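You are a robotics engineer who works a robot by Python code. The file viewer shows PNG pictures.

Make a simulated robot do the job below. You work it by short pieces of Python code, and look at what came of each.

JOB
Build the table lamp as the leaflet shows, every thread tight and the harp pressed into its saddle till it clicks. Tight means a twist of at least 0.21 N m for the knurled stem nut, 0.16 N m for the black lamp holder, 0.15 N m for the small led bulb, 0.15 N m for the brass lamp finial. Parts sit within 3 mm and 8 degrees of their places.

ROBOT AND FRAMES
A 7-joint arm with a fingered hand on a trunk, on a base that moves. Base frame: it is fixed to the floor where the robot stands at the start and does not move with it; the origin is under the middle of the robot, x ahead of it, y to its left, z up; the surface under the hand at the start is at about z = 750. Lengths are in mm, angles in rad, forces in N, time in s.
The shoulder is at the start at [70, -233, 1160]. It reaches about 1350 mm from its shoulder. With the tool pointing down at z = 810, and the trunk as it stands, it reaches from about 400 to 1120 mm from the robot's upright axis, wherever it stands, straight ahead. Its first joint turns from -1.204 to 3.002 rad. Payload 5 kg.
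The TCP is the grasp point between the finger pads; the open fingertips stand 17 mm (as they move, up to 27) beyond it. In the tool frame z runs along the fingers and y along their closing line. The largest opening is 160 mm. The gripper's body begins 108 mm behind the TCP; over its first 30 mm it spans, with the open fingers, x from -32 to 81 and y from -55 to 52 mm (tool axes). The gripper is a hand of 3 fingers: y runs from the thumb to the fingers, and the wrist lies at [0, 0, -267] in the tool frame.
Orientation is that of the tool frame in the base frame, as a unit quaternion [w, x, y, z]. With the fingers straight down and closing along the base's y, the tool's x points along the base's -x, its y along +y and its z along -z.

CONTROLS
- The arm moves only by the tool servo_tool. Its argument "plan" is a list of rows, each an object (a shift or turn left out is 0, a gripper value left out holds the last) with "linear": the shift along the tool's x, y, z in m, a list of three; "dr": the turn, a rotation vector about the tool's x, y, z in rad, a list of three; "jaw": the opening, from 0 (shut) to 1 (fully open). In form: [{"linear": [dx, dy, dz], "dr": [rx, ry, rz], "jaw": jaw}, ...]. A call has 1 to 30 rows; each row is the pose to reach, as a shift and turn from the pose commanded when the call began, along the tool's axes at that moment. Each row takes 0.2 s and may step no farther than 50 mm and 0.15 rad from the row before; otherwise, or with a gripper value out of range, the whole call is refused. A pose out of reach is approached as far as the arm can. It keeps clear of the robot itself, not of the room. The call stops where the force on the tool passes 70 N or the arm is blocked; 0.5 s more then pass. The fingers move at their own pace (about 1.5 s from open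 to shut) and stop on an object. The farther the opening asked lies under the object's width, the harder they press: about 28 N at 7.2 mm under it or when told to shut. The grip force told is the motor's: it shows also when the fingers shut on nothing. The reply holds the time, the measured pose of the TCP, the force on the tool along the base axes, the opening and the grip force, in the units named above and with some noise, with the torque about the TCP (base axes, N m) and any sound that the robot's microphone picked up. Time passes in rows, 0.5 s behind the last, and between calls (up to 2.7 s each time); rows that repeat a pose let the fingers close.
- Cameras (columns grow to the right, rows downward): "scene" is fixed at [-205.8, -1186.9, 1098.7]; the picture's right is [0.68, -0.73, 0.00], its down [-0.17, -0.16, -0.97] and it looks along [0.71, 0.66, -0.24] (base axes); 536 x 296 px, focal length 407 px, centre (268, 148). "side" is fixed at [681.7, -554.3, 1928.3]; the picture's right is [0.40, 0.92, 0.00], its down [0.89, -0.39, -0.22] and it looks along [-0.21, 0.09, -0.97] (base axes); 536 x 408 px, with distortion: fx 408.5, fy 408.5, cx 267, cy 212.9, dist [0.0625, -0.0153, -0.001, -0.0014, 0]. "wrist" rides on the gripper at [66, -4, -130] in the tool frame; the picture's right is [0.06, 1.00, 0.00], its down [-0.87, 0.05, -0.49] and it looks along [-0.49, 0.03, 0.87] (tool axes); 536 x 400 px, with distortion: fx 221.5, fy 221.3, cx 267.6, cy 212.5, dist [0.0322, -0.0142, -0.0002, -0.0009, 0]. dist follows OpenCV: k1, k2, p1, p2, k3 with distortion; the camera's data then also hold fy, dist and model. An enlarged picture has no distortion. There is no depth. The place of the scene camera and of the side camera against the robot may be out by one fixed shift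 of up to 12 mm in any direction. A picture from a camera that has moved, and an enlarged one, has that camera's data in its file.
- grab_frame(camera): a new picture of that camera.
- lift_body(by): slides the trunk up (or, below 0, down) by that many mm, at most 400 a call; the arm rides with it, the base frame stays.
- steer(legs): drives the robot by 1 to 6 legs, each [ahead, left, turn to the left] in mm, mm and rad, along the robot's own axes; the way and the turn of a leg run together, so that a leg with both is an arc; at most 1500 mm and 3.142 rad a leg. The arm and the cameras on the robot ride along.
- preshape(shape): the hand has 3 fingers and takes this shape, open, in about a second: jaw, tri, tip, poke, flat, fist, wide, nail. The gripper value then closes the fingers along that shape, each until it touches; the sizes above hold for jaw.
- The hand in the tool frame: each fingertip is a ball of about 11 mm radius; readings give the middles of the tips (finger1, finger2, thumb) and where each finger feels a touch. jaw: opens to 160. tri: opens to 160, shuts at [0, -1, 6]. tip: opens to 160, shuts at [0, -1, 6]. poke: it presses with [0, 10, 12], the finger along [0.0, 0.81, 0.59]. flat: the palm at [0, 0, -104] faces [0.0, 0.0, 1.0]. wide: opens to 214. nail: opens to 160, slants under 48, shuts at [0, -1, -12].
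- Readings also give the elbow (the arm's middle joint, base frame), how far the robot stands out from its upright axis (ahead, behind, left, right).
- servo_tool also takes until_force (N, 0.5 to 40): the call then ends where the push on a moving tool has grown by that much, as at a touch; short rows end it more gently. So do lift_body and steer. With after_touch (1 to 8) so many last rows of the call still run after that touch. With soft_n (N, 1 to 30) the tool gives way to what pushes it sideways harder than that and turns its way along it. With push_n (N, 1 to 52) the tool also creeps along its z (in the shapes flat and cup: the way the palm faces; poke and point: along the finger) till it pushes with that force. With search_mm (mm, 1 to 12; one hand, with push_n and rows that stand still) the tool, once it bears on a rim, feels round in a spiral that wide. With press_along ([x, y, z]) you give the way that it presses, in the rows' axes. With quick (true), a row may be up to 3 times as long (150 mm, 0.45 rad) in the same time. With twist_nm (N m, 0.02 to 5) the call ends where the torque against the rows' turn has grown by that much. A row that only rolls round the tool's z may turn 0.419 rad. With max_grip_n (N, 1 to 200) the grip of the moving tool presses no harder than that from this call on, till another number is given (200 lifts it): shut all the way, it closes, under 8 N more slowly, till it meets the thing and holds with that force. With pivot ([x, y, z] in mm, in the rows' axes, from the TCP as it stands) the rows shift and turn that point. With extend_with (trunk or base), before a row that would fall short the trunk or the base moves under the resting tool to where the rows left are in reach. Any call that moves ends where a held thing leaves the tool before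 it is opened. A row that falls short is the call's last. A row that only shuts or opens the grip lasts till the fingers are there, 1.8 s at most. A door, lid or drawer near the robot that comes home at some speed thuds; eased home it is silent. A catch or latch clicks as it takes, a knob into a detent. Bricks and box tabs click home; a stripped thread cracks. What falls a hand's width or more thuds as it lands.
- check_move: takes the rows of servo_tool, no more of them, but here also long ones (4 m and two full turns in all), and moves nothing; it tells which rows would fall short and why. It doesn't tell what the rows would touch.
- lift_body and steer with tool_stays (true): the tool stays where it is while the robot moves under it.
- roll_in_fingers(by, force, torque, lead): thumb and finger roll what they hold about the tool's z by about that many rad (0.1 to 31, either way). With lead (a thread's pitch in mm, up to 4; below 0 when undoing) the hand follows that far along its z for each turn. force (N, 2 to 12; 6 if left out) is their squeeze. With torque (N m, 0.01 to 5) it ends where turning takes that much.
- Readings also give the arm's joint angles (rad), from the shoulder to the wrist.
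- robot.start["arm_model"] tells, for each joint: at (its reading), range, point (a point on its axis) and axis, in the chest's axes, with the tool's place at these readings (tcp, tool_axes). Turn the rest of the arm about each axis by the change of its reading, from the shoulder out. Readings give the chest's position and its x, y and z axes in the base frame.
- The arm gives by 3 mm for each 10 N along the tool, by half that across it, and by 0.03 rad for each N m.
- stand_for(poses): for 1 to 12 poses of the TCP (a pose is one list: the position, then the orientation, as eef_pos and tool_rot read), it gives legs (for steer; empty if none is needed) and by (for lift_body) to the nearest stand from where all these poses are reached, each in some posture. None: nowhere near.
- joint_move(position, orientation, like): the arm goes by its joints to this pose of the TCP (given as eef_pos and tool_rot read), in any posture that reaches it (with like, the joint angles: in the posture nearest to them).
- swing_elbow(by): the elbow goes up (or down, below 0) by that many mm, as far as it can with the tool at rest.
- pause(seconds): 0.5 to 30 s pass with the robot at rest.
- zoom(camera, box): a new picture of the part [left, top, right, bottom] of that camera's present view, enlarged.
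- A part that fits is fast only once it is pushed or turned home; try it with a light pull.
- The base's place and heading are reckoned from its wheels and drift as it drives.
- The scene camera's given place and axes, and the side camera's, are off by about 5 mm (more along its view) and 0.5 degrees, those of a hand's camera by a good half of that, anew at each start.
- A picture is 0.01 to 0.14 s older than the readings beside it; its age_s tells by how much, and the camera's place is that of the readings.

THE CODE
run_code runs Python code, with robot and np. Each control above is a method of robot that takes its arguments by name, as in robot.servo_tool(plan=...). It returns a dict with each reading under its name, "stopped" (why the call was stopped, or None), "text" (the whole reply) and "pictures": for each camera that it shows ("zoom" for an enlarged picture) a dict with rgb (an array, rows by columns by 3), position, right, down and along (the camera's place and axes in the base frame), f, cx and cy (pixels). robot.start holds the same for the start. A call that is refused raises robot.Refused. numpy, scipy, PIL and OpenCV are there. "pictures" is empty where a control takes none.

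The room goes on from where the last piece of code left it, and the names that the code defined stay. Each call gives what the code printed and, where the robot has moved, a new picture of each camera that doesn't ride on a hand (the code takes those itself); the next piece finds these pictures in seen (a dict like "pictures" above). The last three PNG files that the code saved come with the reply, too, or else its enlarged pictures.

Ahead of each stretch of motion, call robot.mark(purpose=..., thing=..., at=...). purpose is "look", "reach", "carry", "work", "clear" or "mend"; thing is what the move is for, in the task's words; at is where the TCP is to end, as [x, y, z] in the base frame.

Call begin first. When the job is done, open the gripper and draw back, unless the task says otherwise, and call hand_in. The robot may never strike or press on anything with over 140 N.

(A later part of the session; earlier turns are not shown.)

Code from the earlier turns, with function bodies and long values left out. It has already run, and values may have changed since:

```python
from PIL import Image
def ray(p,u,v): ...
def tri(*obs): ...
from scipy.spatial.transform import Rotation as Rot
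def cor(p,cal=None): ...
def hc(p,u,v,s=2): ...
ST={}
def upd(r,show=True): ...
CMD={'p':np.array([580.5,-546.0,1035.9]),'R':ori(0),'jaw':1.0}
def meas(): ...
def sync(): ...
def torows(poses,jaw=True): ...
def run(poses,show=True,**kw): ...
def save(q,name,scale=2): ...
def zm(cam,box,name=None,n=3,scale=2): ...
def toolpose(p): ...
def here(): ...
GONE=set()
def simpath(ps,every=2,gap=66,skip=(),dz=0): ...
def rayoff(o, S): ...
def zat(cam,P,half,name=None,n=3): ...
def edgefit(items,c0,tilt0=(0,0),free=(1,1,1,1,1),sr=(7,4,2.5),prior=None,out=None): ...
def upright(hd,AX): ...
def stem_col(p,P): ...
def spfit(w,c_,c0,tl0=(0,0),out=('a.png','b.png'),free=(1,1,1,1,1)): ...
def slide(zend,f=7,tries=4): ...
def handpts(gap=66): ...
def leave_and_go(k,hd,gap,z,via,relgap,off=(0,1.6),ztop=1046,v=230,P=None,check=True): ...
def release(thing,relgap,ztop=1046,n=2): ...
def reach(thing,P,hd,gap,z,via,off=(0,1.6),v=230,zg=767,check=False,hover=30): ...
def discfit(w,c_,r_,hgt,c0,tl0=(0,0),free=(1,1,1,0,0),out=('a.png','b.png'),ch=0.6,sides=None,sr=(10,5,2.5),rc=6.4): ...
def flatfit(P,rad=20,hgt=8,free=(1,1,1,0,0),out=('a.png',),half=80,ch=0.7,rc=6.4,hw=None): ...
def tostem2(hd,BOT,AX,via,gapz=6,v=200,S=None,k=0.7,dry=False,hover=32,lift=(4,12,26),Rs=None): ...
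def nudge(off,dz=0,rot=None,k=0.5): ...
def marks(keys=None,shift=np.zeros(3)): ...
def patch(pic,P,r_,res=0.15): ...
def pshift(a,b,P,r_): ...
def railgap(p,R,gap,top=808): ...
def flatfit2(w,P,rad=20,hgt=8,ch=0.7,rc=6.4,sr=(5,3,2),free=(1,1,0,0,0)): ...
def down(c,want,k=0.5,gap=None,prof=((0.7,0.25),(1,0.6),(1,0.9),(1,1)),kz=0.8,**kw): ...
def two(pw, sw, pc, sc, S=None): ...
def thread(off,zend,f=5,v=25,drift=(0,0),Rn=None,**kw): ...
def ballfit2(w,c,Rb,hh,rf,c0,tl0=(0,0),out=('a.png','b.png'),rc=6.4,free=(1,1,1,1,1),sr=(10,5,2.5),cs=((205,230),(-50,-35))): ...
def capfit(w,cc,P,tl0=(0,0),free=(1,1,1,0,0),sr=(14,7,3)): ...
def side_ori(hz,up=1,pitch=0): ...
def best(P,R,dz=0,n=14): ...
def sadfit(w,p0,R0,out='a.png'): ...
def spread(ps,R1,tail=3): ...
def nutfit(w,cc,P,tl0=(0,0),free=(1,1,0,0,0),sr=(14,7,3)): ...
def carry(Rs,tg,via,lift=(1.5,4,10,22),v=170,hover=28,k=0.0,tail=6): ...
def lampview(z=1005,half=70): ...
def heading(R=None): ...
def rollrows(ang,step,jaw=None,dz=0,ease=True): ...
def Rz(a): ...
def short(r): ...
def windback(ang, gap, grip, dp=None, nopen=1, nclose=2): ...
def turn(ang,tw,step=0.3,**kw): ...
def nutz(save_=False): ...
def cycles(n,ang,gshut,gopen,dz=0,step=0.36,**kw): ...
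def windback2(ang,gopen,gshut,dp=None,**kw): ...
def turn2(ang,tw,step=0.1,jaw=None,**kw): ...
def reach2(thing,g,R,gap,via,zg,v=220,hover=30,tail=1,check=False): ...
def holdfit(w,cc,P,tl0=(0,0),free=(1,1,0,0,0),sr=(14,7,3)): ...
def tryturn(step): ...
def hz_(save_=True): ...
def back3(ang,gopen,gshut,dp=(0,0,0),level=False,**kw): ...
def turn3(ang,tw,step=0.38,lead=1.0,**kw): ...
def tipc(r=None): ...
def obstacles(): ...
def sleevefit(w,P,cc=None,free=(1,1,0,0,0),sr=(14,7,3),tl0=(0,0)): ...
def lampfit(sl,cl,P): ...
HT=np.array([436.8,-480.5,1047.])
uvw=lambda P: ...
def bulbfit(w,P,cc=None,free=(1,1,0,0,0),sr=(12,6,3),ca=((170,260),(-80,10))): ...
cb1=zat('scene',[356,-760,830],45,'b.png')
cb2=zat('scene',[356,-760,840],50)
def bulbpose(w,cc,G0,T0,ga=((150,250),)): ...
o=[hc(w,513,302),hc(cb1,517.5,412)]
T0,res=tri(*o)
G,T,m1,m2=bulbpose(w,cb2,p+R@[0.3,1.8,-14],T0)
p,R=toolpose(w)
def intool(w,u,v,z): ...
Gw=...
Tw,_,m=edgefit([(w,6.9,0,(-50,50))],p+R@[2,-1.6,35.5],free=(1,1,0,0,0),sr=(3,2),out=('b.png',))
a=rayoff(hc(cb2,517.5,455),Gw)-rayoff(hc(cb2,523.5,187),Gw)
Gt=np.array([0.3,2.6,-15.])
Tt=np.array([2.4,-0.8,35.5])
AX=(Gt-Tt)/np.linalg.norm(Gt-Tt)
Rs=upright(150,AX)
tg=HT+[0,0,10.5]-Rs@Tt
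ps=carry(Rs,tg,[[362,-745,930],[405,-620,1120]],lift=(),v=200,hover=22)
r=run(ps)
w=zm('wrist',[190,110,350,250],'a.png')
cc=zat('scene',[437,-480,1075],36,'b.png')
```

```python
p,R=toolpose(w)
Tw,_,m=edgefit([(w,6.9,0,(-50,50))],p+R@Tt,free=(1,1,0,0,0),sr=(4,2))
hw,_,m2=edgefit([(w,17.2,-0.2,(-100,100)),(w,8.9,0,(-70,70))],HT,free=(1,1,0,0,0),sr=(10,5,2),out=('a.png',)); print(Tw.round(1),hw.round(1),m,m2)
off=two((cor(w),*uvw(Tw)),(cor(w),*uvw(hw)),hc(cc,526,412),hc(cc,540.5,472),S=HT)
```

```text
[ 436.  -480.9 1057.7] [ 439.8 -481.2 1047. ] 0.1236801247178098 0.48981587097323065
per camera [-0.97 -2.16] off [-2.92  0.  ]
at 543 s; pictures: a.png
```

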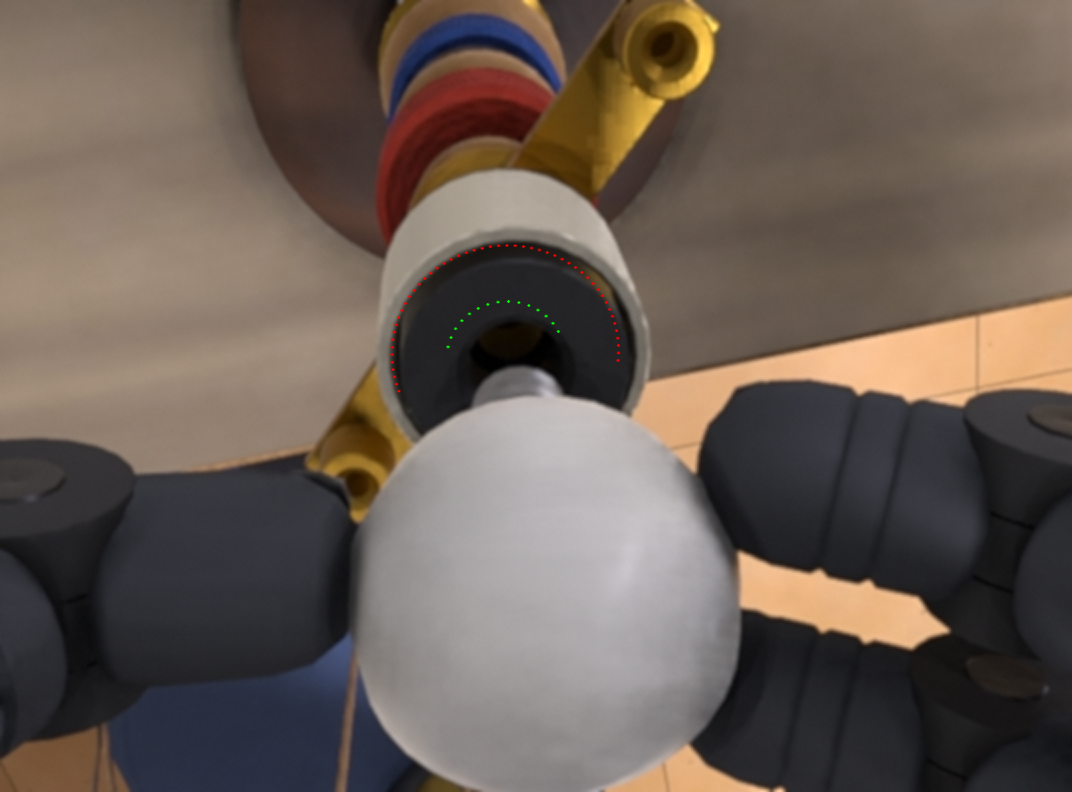

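```python
off=two((cor(w),*uvw(Tw)),hc(w,516.5,367),hc(cc,526,412),hc(cc,540.5,472),S=HT)
p=CMD['p']-off; R=CMD['R']; j=CMD['jaw']
ps=[(p+[0,0,-z],R,j) for z in(0.7,2,4,7,10,14,18,22,25)]
r=run(ps,until_force=4); print(here()[0])
w=zm('wrist',[190,110,350,250],'a.png'); cc=zat('scene',[437,-480,1070],36,'b.png'); print(r['touch'])
```

```text
per camera [ 0.55 -2.16] off [-1.84  1.19]
clock: 545.5 | eef_pos: [437.5, -480.3, 1067.7] | tool_rot: [0.028, 0.966, -0.258, -0.026] | force: [2.5, 1.3, 0.3] | wrist_torque: [-0.04, 0.05, -0.01] | finger_gap: 31.9 | gripper_force: 10.2 | fingertips: [[15.4, 24.8, -12.7], [-14.9, 26.0, -12.2], [0.0, -25.1, -14.7]] | touch: [[10.3, 17.8, -17.6], [-11.0, 19.1, -17.2], [-0.4, -16.1, -17.9]] | elbow: [59.5, -620.4, 1536.9] | joints allow a turn about the tool's z of: [4.712, -1.222]
[ 437.43608225 -480.04106111 1067.89234588]
[[10.3, 17.8, -17.6], [-11.0, 19.1, -17.2], [-0.4, -16.1, -17.9]]
at 546 s; pictures: scene, side, a.png, b.png
```

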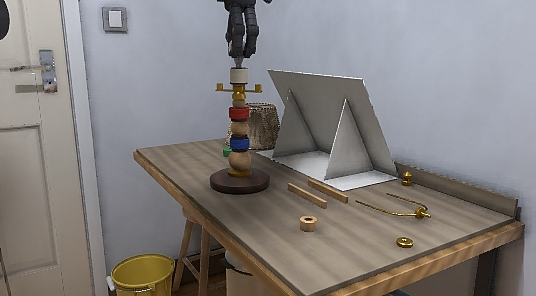

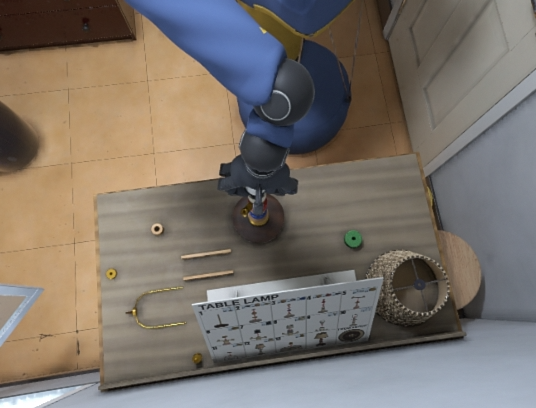

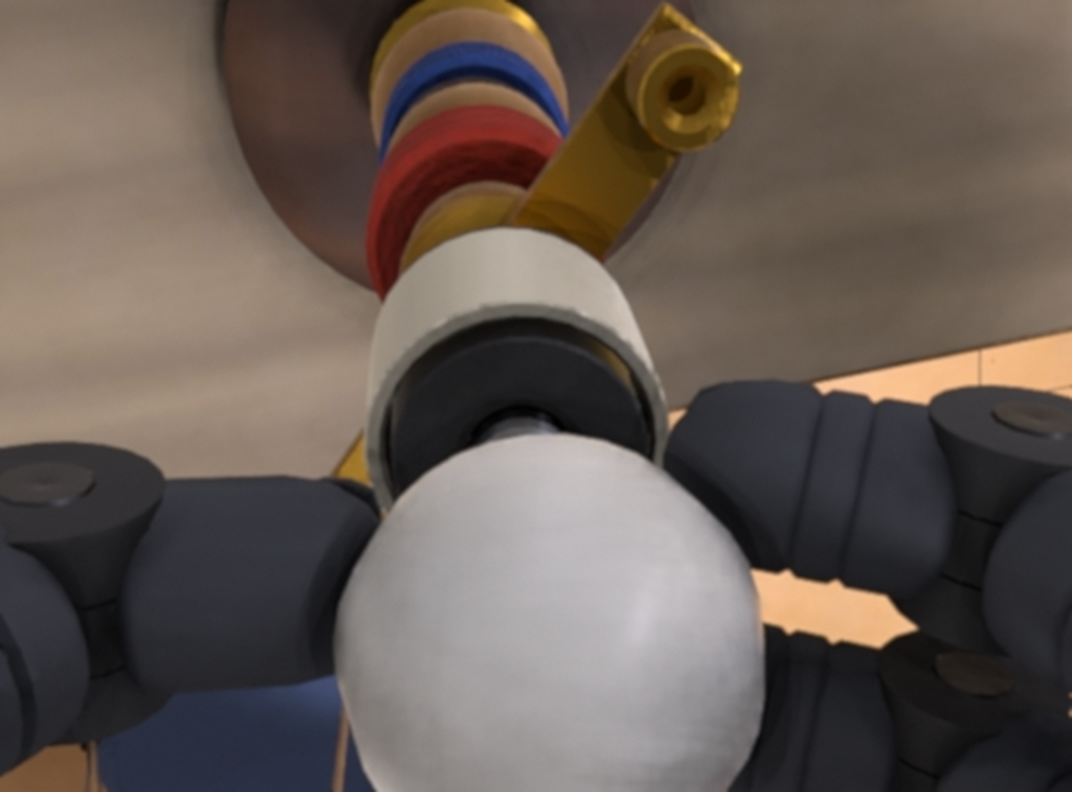

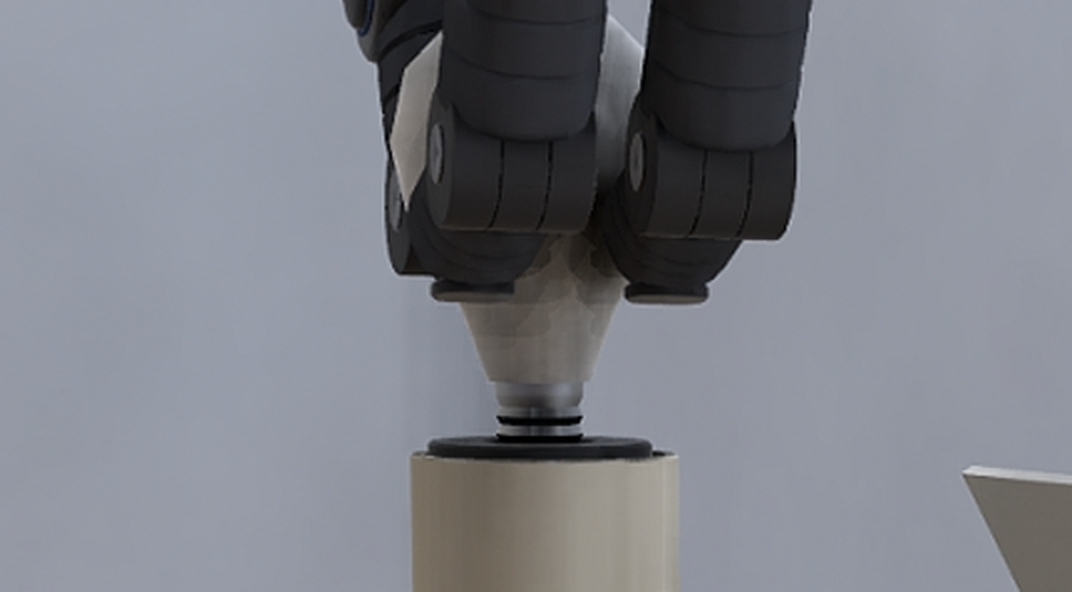

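```python
def bz_(name='b.png'):
    cc=zat('scene',[437.5,-480.5,1062],22.5); save(cc,name,2); return cc
robot.mark(purpose='work',thing='small led bulb',at=[438.,-480.4,1074.])
pm,Rm=meas(); C=pm+Rm@[0,1.6,-25.6]+(CMD['p']-pm); p0=CMD['p']+[0.3,0.15,0]; R0=CMD['R']; j=CMD['jaw']; C=C+[0.3,0.15,0]
ps=[]
for i in range(1,22):
    a=3.0*i/21; Q=Rot.from_rotvec([0,0,-a]).as_matrix(); ps.append((C+Q@(p0-C)+[0,0,-0.6-2.8*a/2/np.pi],Q@R0,j))
print(robot.check_move(plan=torows(ps,False))['text'].split('\n')[0])
r=run(ps,twist_nm=0.12); print(r['touch'],r['joint angles'],r.get('heard'))
cc=bz_()
```

```text
every row is in reach
clock: 550.3 | eef_pos: [439.7, -482.3, 1066.0] | tool_rot: [0.025, 0.187, 0.982, 0.028] | force: [-0.1, -2.5, -0.4] | wrist_torque: [-0.01, -0.04, 0.03] | finger_gap: 27.4 | gripper_force: 0.9 | fingertips: [[15.4, 23.3, -11.5], [-15.8, 24.6, -11.2], [0.2, -25.4, -13.6]] | touch: [[10.1, 16.5, -15.3], -, [2.0, -16.6, -16.3]] | elbow: [18.8, -672.5, 1487.3] | joints allow a turn about the tool's z of: [1.745, -4.189]
[[10.1, 16.5, -15.3], None, [2.0, -16.6, -16.3]] [0.485, 2.285, -0.461, 2.159, -1.215, 0.565, 1.187] None
at 550 s; pictures: scene, side, b.png
```

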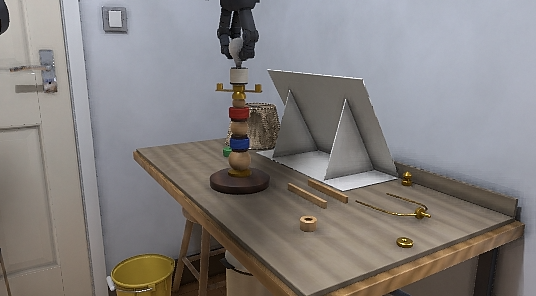

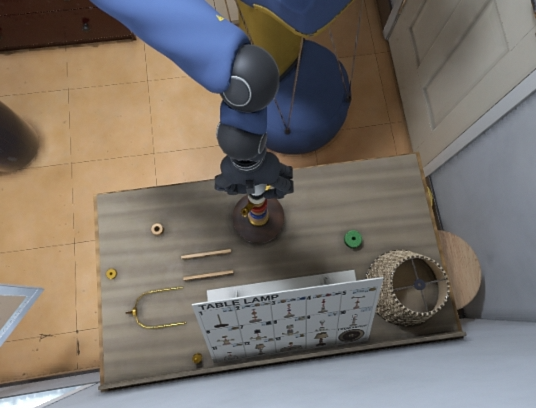

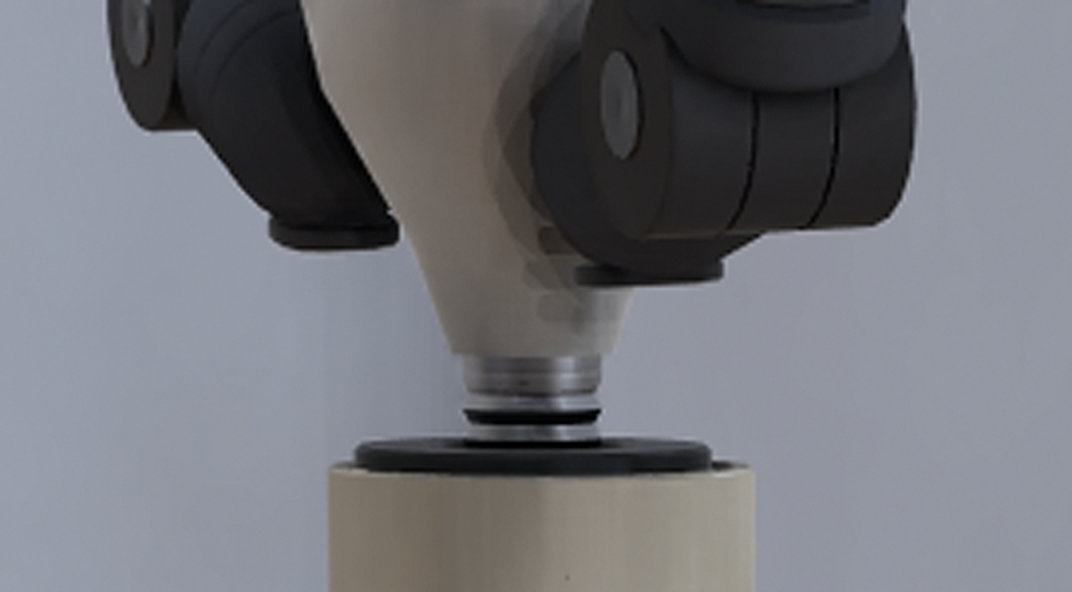

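```python
dp=np.array([438.0,-480.5,1082.3])-CMD['p']; print(dp)
r=back3(3.95,54,32,dp=dp,level=True,max_grip_n=13)
print(r['touch'],r['fingertips'],tipc(),r['wrist_torque'],r['tool_rot'])
cc=zat('scene',[437.5,-480.5,1075],32,'b.png'); w=zm('wrist',[190,130,350,270],'a.png')
```

```text
[-2.69201705 -0.2382306  16.19435054]
Traceback (most recent call last):
  File "code227", line 2, in <module>
    r=back3(3.95,54,32,dp=dp,level=True,max_grip_n=13)
  File "code190", line 11, in back3
    r=upd(robot.servo_tool(plan=rows,**kw),False); print(' back',short(r))
          ~~~~~~~~~~~~~~~~^^^^^^^^^^^^^^^^
Refused: row 2 steps farther than a row can; nothing moved
at 550 s; pictures: scene, side
```

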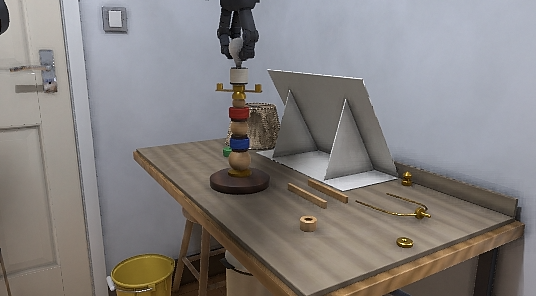

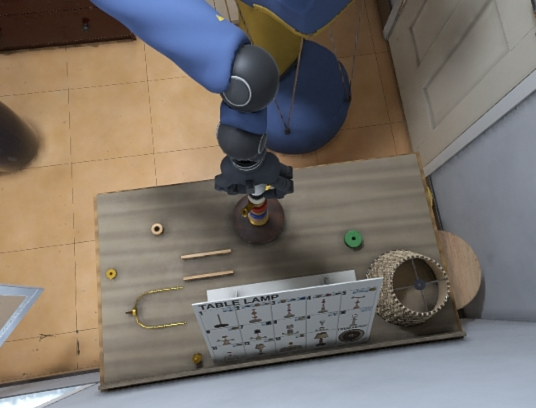

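```python
def back4(ang,gopen,gshut,dp,**kw):
    R0=CMD['R']; p0=CMD['p'].copy(); z=meas()[1][:,2]; fix=np.cross(z,[0,0,-1.])
    ps=[(p0,R0,gopen/160)]
    for i in(1,2,3): ps.append((p0+np.array(dp)*i/3,Rot.from_rotvec(fix*i/3).as_matrix()@R0@Rz(-0.14*i),gopen/160))
    p1,R1,_=ps[-1]; rest=ang-0.42; n=int(np.ceil(rest/0.41))
    ps+=[(p1,R1@Rz(-rest*i/n),gopen/160) for i in range(1,n+1)]
    ps.append((p1,ps[-1][1],gshut/160))
    r=run(ps,False,**kw); print(' back',short(r)); return r
r=back4(3.95,54,32,dp,max_grip_n=13)
print(r['touch'],r['fingertips'],tipc(),r['wrist_torque'],r['tool_rot'])
cc=zat('scene',[437.5,-480.5,1075],32,'b.png'); w=zm('wrist',[190,130,350,270],'a.png')
```

```text
back t555.5 p[437.6, -481.0, 1080.9] F[-0.6, 3.2, -0.1] Tz0.0 gap36.9 g13.1 q7 -2.709  []
[[10.9, 19.7, -12.7], [-9.6, 20.4, -12.7], [0.1, -22.0, -12.7]] [[14.3, 28.3, -12.7], [-15.0, 28.5, -11.1], [-0.2, -30.4, -12.6]] [-0.53822911  0.82443479] [-0.03, -0.02, 0.0] [0.0, 0.977, 0.214, 0.001]
at 556 s; pictures: scene, side, b.png, a.png
```

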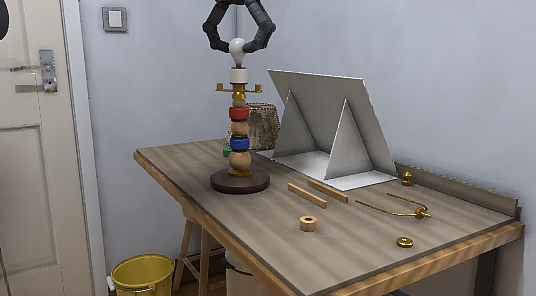

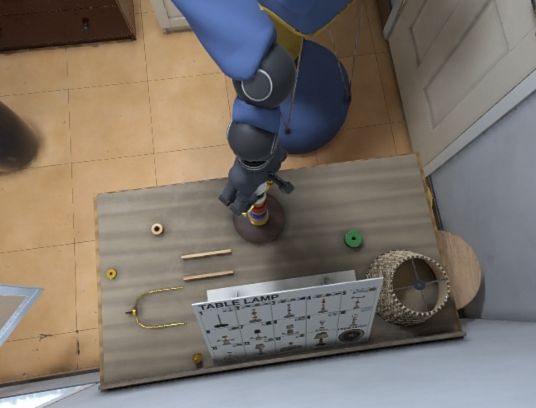

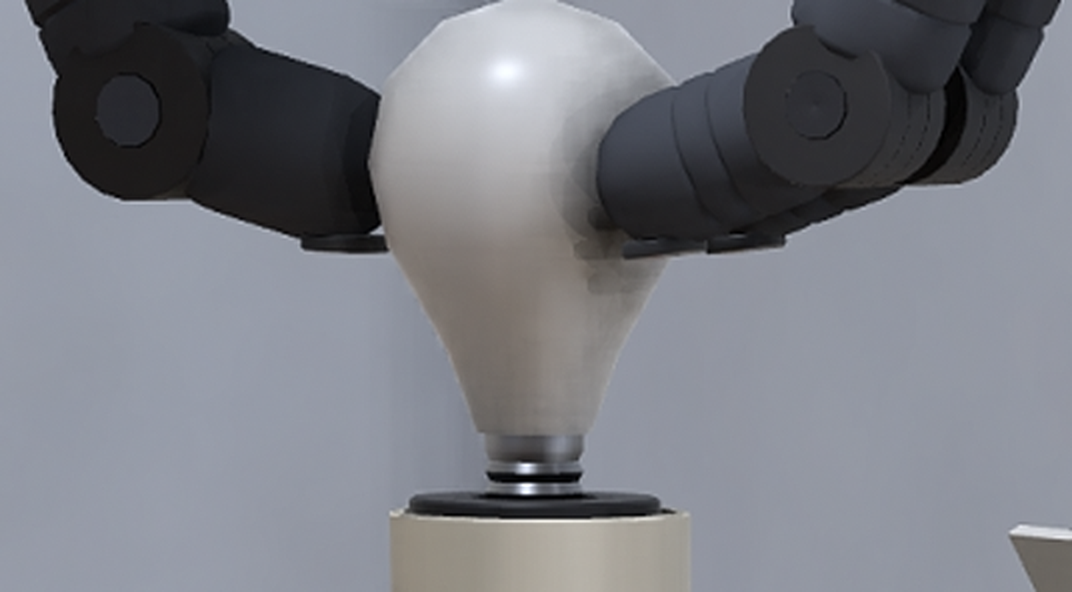

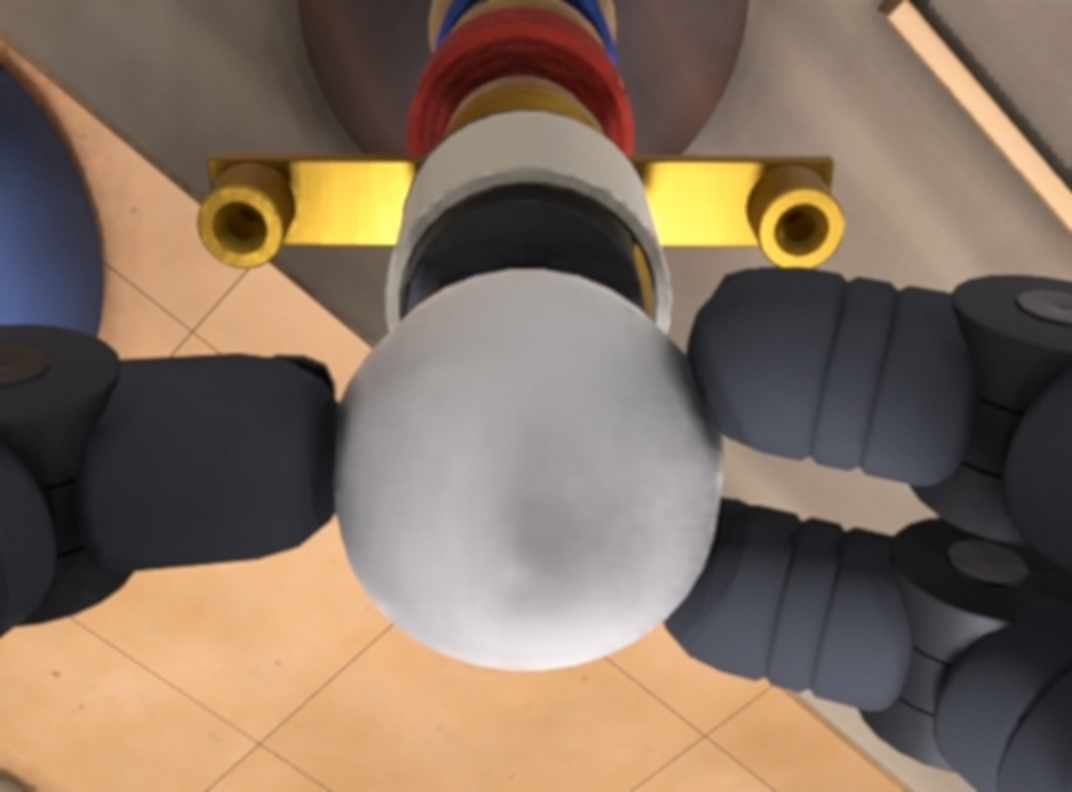

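```python
r=turn3(5.6,0.11,step=0.33,lead=2.2)
print(r['touch'],tipc(),r['wrist_torque']); cc=bz_()
```

```text
turn t559.3 p[437.0, -482.6, 1078.9] F[-0.4, 0.9, 0.3] Tz0.04 gap35.1 g12.3 q7 2.827  [] dq 5.54 
[[10.9, 19.7, -12.9], [-10.8, 21.0, -12.3], [0.0, -21.0, -11.4]] [-0.53789162  0.87387836] [-0.01, -0.04, 0.04]
at 559 s; pictures: scene, side, b.png
```

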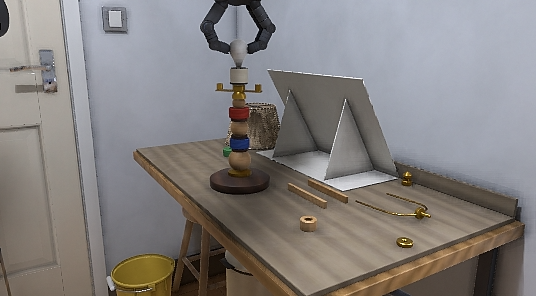

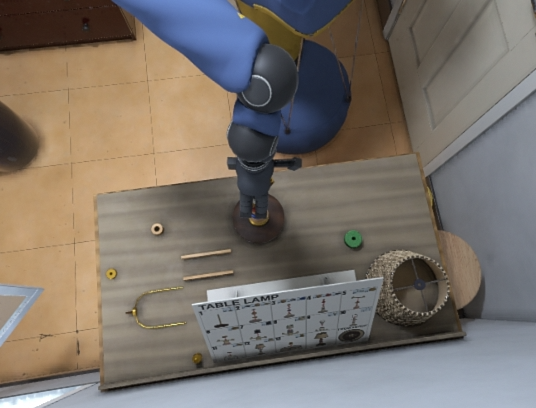

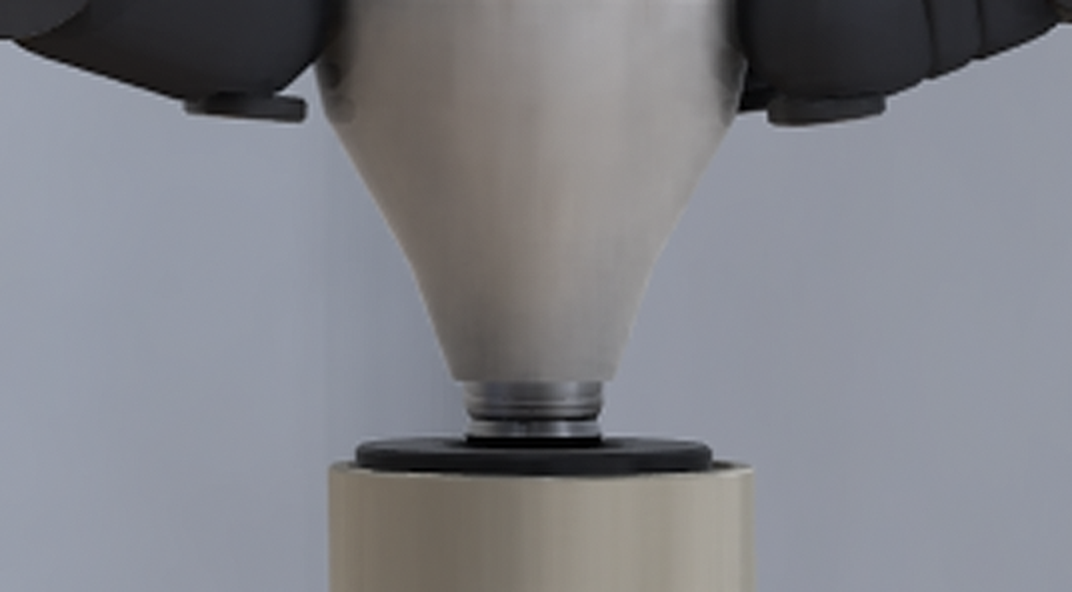

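```python
r=back3(5.6,52,32,dp=(0,0,-0.4)); print(r['touch'],tipc())
if not r['stopped']:
    r=turn3(5.6,0.11,step=0.28,lead=2.8)
print(r['touch'],tipc(),r['wrist_torque']); cc=bz_()
```

```text
back t565.2 p[437.6, -482.3, 1081.0] F[-0.2, -1.7, -0.5] Tz0.02 gap34.6 g8.9 q7 -2.704  []
[[11.7, 17.8, -10.4], [-11.0, 19.1, -11.3], [0.4, -23.5, -10.8]] [-0.13477433 -1.55715108]
 turn t569.9 p[439.0, -482.1, 1078.0] F[-0.2, -0.2, 2.8] Tz0.01 gap34.0 g8.5 q7 2.822  [] dq 5.53 
[[11.4, 17.6, -11.2], [-10.3, 18.1, -11.2], [1.7, -24.1, -10.2]] [ 0.81995649 -1.69869462] [0.0, 0.02, 0.01]
at 570 s; pictures: scene, side, b.png
```

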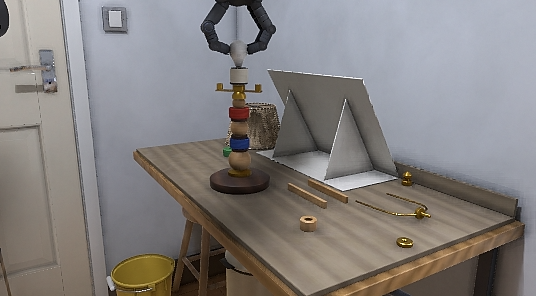

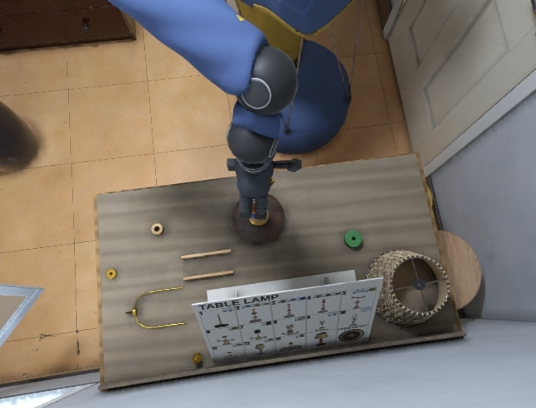

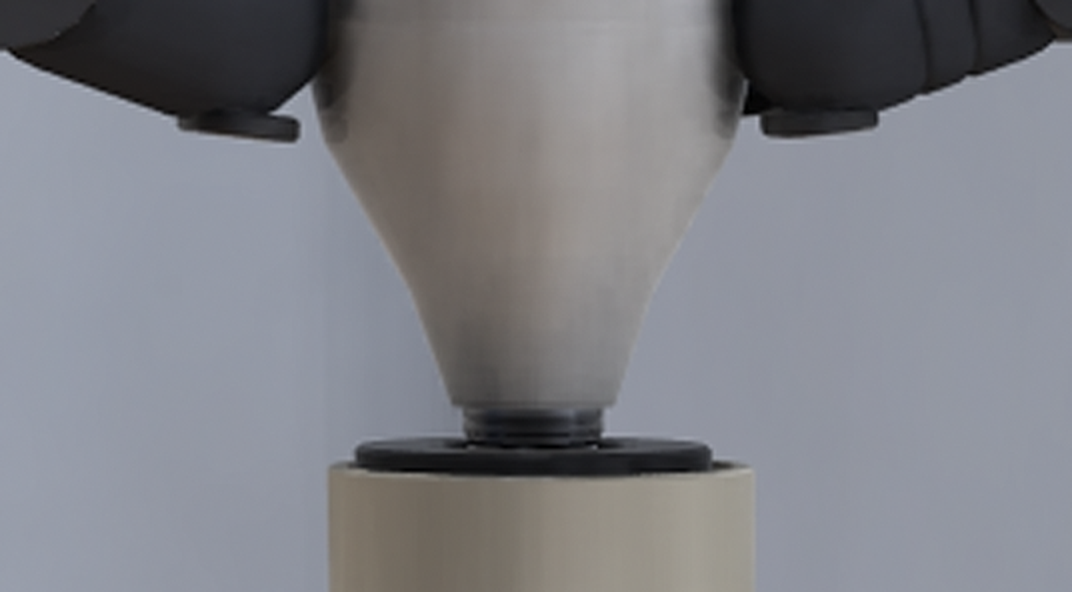

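```python
print(CMD['p'],meas()[0])
dp=np.array([437.8,-480.9,1074.6])-CMD['p']; print(dp)
r=back3(5.6,52,29,dp=dp,max_grip_n=16); print(r['touch'],tipc())
if not r['stopped']:
    r=turn3(5.6,0.12,step=0.19,lead=2.8)
print(r['touch'],tipc(),r['wrist_torque']); cc=bz_()
```

```text
[ 438.         -480.5        1077.44366159] [ 439.  -482.1 1078. ]
[-0.2        -0.4        -2.84366159]
 back t575.8 p[436.3, -480.9, 1073.7] F[-0.9, 3.4, -0.3] Tz-0.04 gap35.5 g15.8 q7 -2.697  []
[[11.5, 19.4, -14.8], [-12.0, 20.9, -14.2], [-0.3, -21.4, -16.3]] [-1.31890963  0.44798616]
 turn t582.3 p[436.6, -482.1, 1069.9] F[-1.7, 4.0, -0.6] Tz0.01 gap34.8 g15.9 q7 2.829  [] dq 5.53 
[[11.8, 20.1, -15.8], [-11.5, 20.1, -15.4], [-0.7, -21.3, -17.0]] [-0.77489669  0.13916227] [0.0, 0.0, 0.01]
at 582 s; pictures: scene, side, b.png
```

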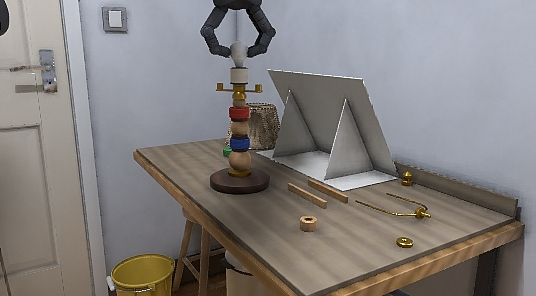

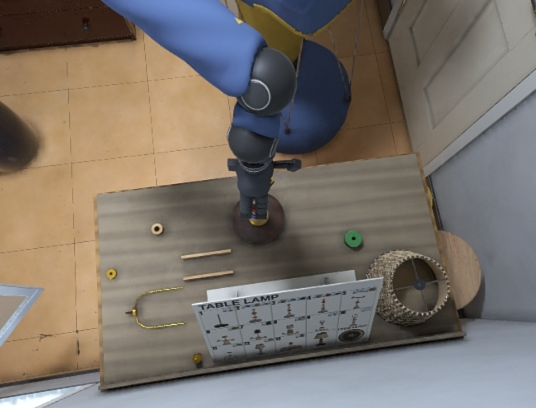

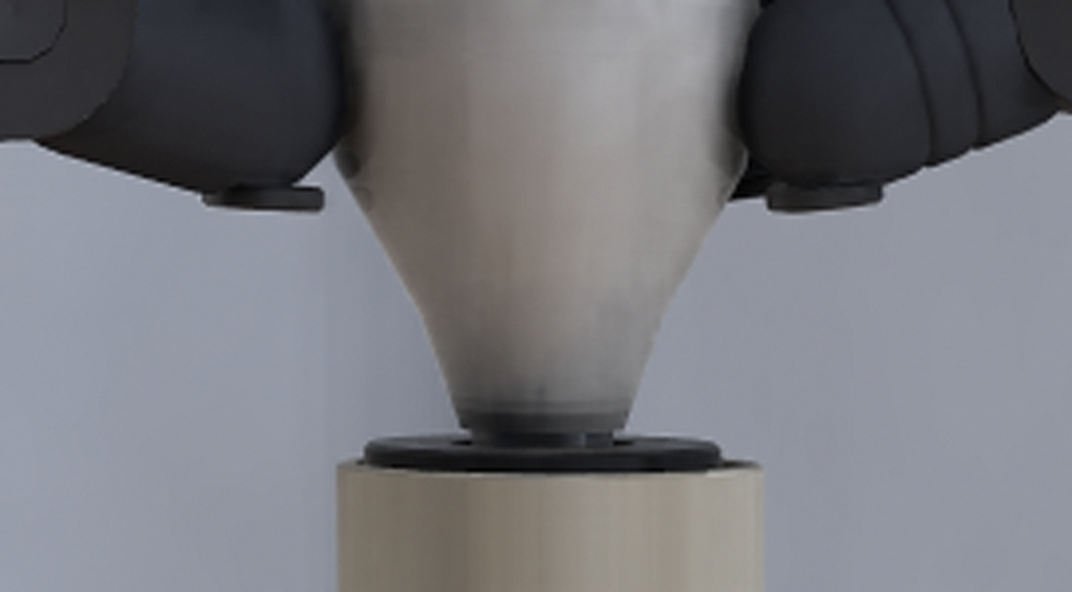

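```python
print(CMD['p'],meas()[0])
r=back3(4.5,52,29,dp=(0,0.7,0.8),max_grip_n=16); print(r['touch'],tipc())
if not r['stopped']:
    r=turn3(3.0,0.13,step=0.1,lead=2.0)
print(r['touch'],tipc(),r['wrist_torque']); cc=bz_()
```

```text
[ 437.8        -480.9        1072.10445049] [ 436.6 -482.1 1069.9]
 back t587.8 p[436.4, -481.9, 1071.9] F[-1.9, -2.8, 0.4] Tz0.03 gap32.4 g15.5 q7 -1.597  []
[[11.8, 18.4, -14.0], [-10.7, 17.9, -14.1], [0.5, -22.8, -14.0]] [ 1.34682911 -1.41682254]
 turn t590.3 p[437.3, -479.6, 1071.8] F[-0.3, 3.0, -0.3] Tz-0.05 gap31.7 g10.9 q7 -0.773 stopped in row 10: the torque grew by the amount asked; the commanded pose is now the measured one [] dq 0.82 
[[11.7, 18.1, -13.9], [-10.7, 17.0, -13.2], [1.6, -23.8, -14.1]] [ 1.00142404 -2.32369441] [-0.04, 0.01, -0.05]
at 590 s; pictures: scene, side, b.png
```

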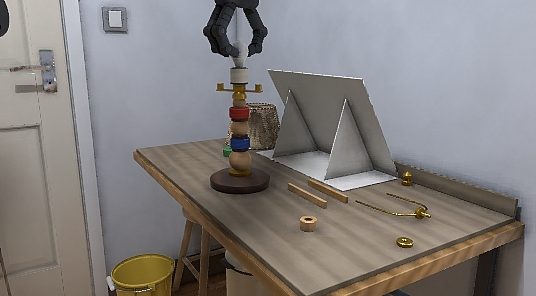

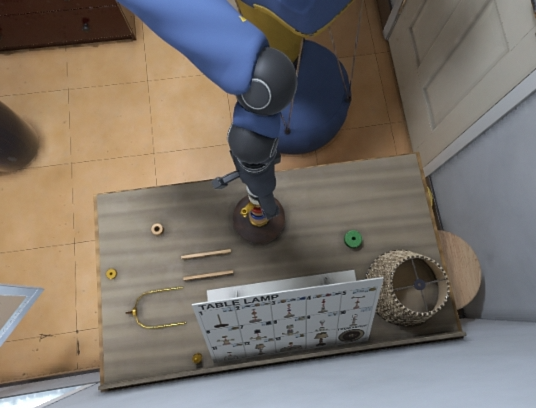

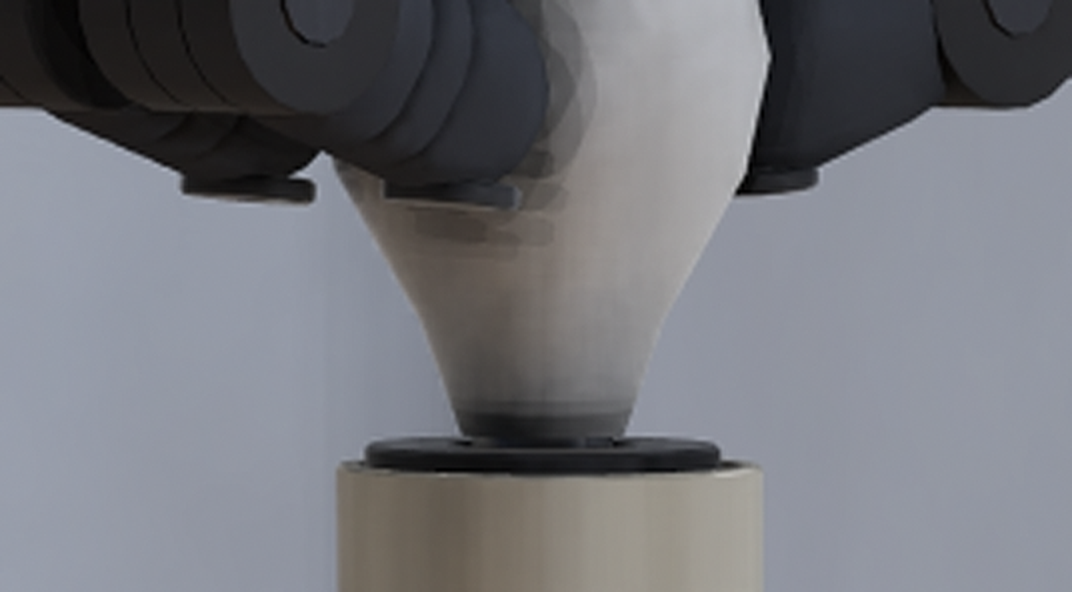

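```python
def saddle_dir(name=None):
    s=zat('scene',[437.5,-480.5,1000],30,name); g=s['rgb'].astype(float); y=(g[...,0]-g[...,2])>35
    rows_=y[100:125]; cols=np.where(rows_.sum(0)>6)[0]; return cols.min(),cols.max()
s0=saddle_dir('a.png')
rows=rollrows(0.4,0.02,jaw=26/160)
for x in rows: x['linear']=[float(a) for a in CMD['R'].T@np.array([0,0.0005,0])]
qa=ST['joint angles'][6]
r=upd(robot.servo_tool(plan=rows,twist_nm=0.27,max_grip_n=18),False); print(short(r),r['wrist_torque'],'dq',r['joint angles'][6]-qa,r['touch'],r.get('heard')); CMD['jaw']=26/160
sync()
print(s0,saddle_dir('c.png')); cc=bz_()
```

```text
t594.8 p[438.3, -479.8, 1070.7] F[2.0, -0.9, -0.5] Tz0.02 gap31.2 g18.4 q7 -0.592 stopped in row 11: the torque grew by the amount asked; the commanded pose is now the measured one [] [-0.01, -0.1, 0.02] dq 0.18100000000000005 [[12.3, 18.5, -14.7], [-10.5, 16.9, -14.7], [1.3, -24.4, -13.7]] None
(np.int64(75), np.int64(468)) (np.int64(75), np.int64(468))
at 595 s; pictures: scene, side, a.png, c.png, b.png
```

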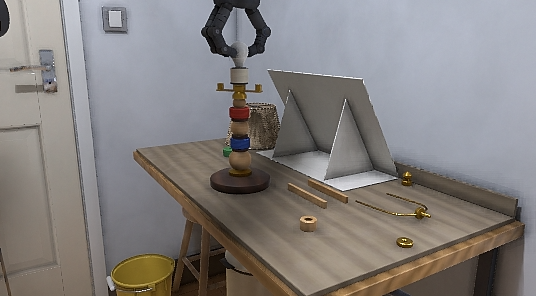

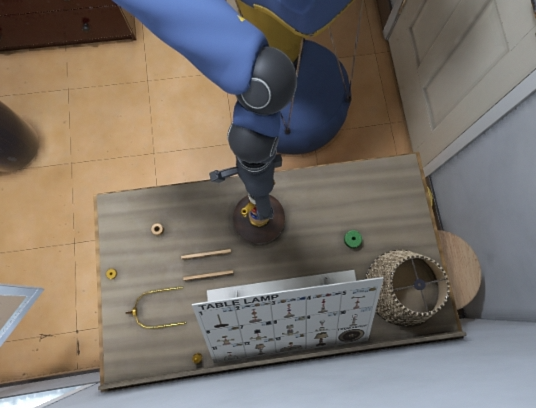

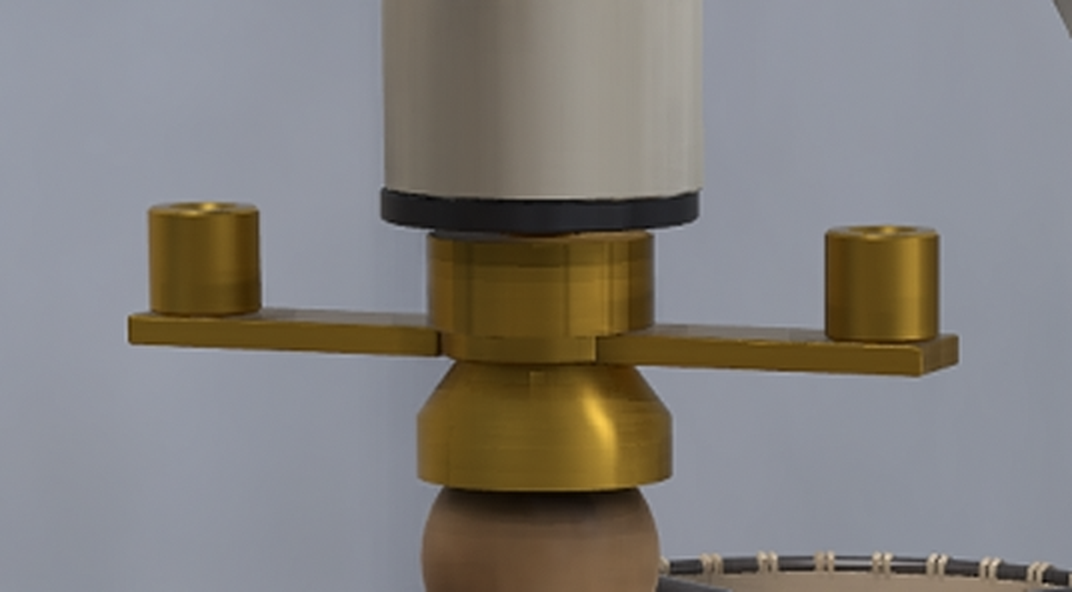

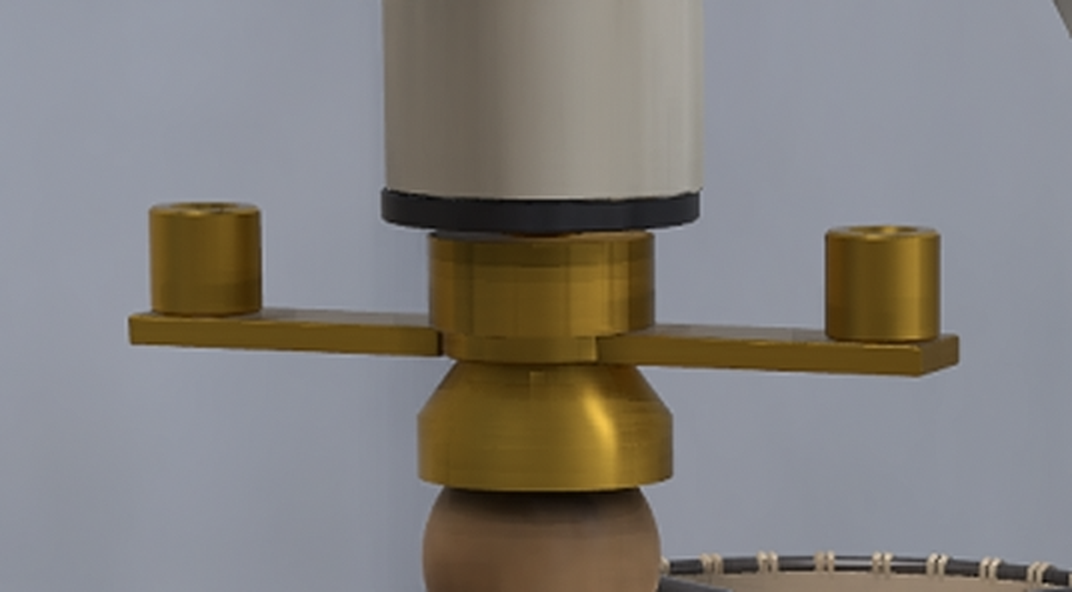

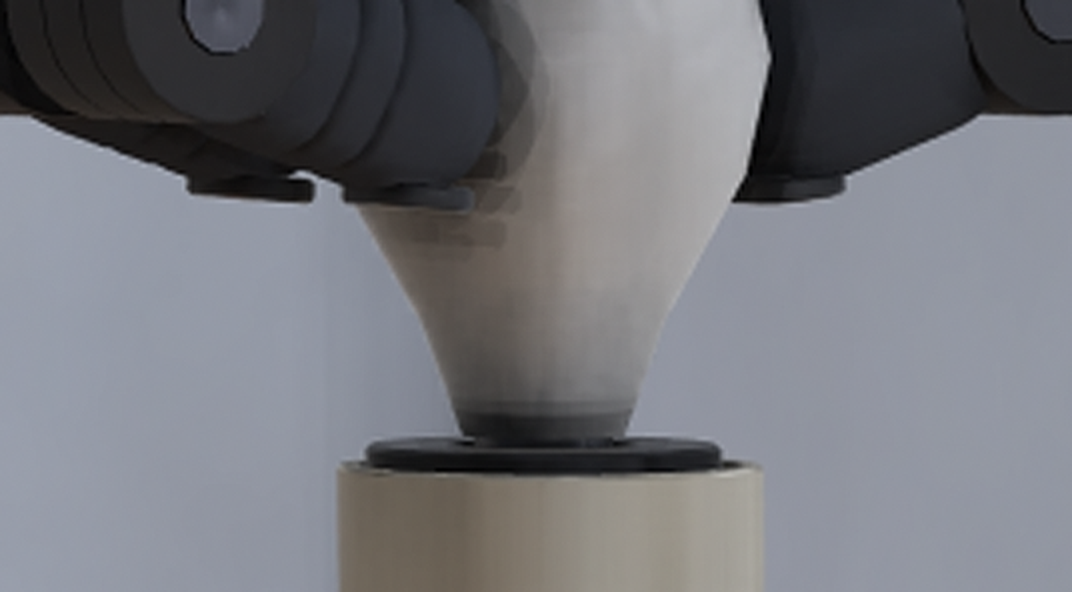

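```python
hs=zat('side',[565,-835,770],44,'a.png'); hs2=zat('side',[546,-893,775],16,'b.png'); hc1=zat('scene',[546,-893,775],18,'c.png')
```

```text
at 595 s; pictures: a.png, b.png, c.png
```

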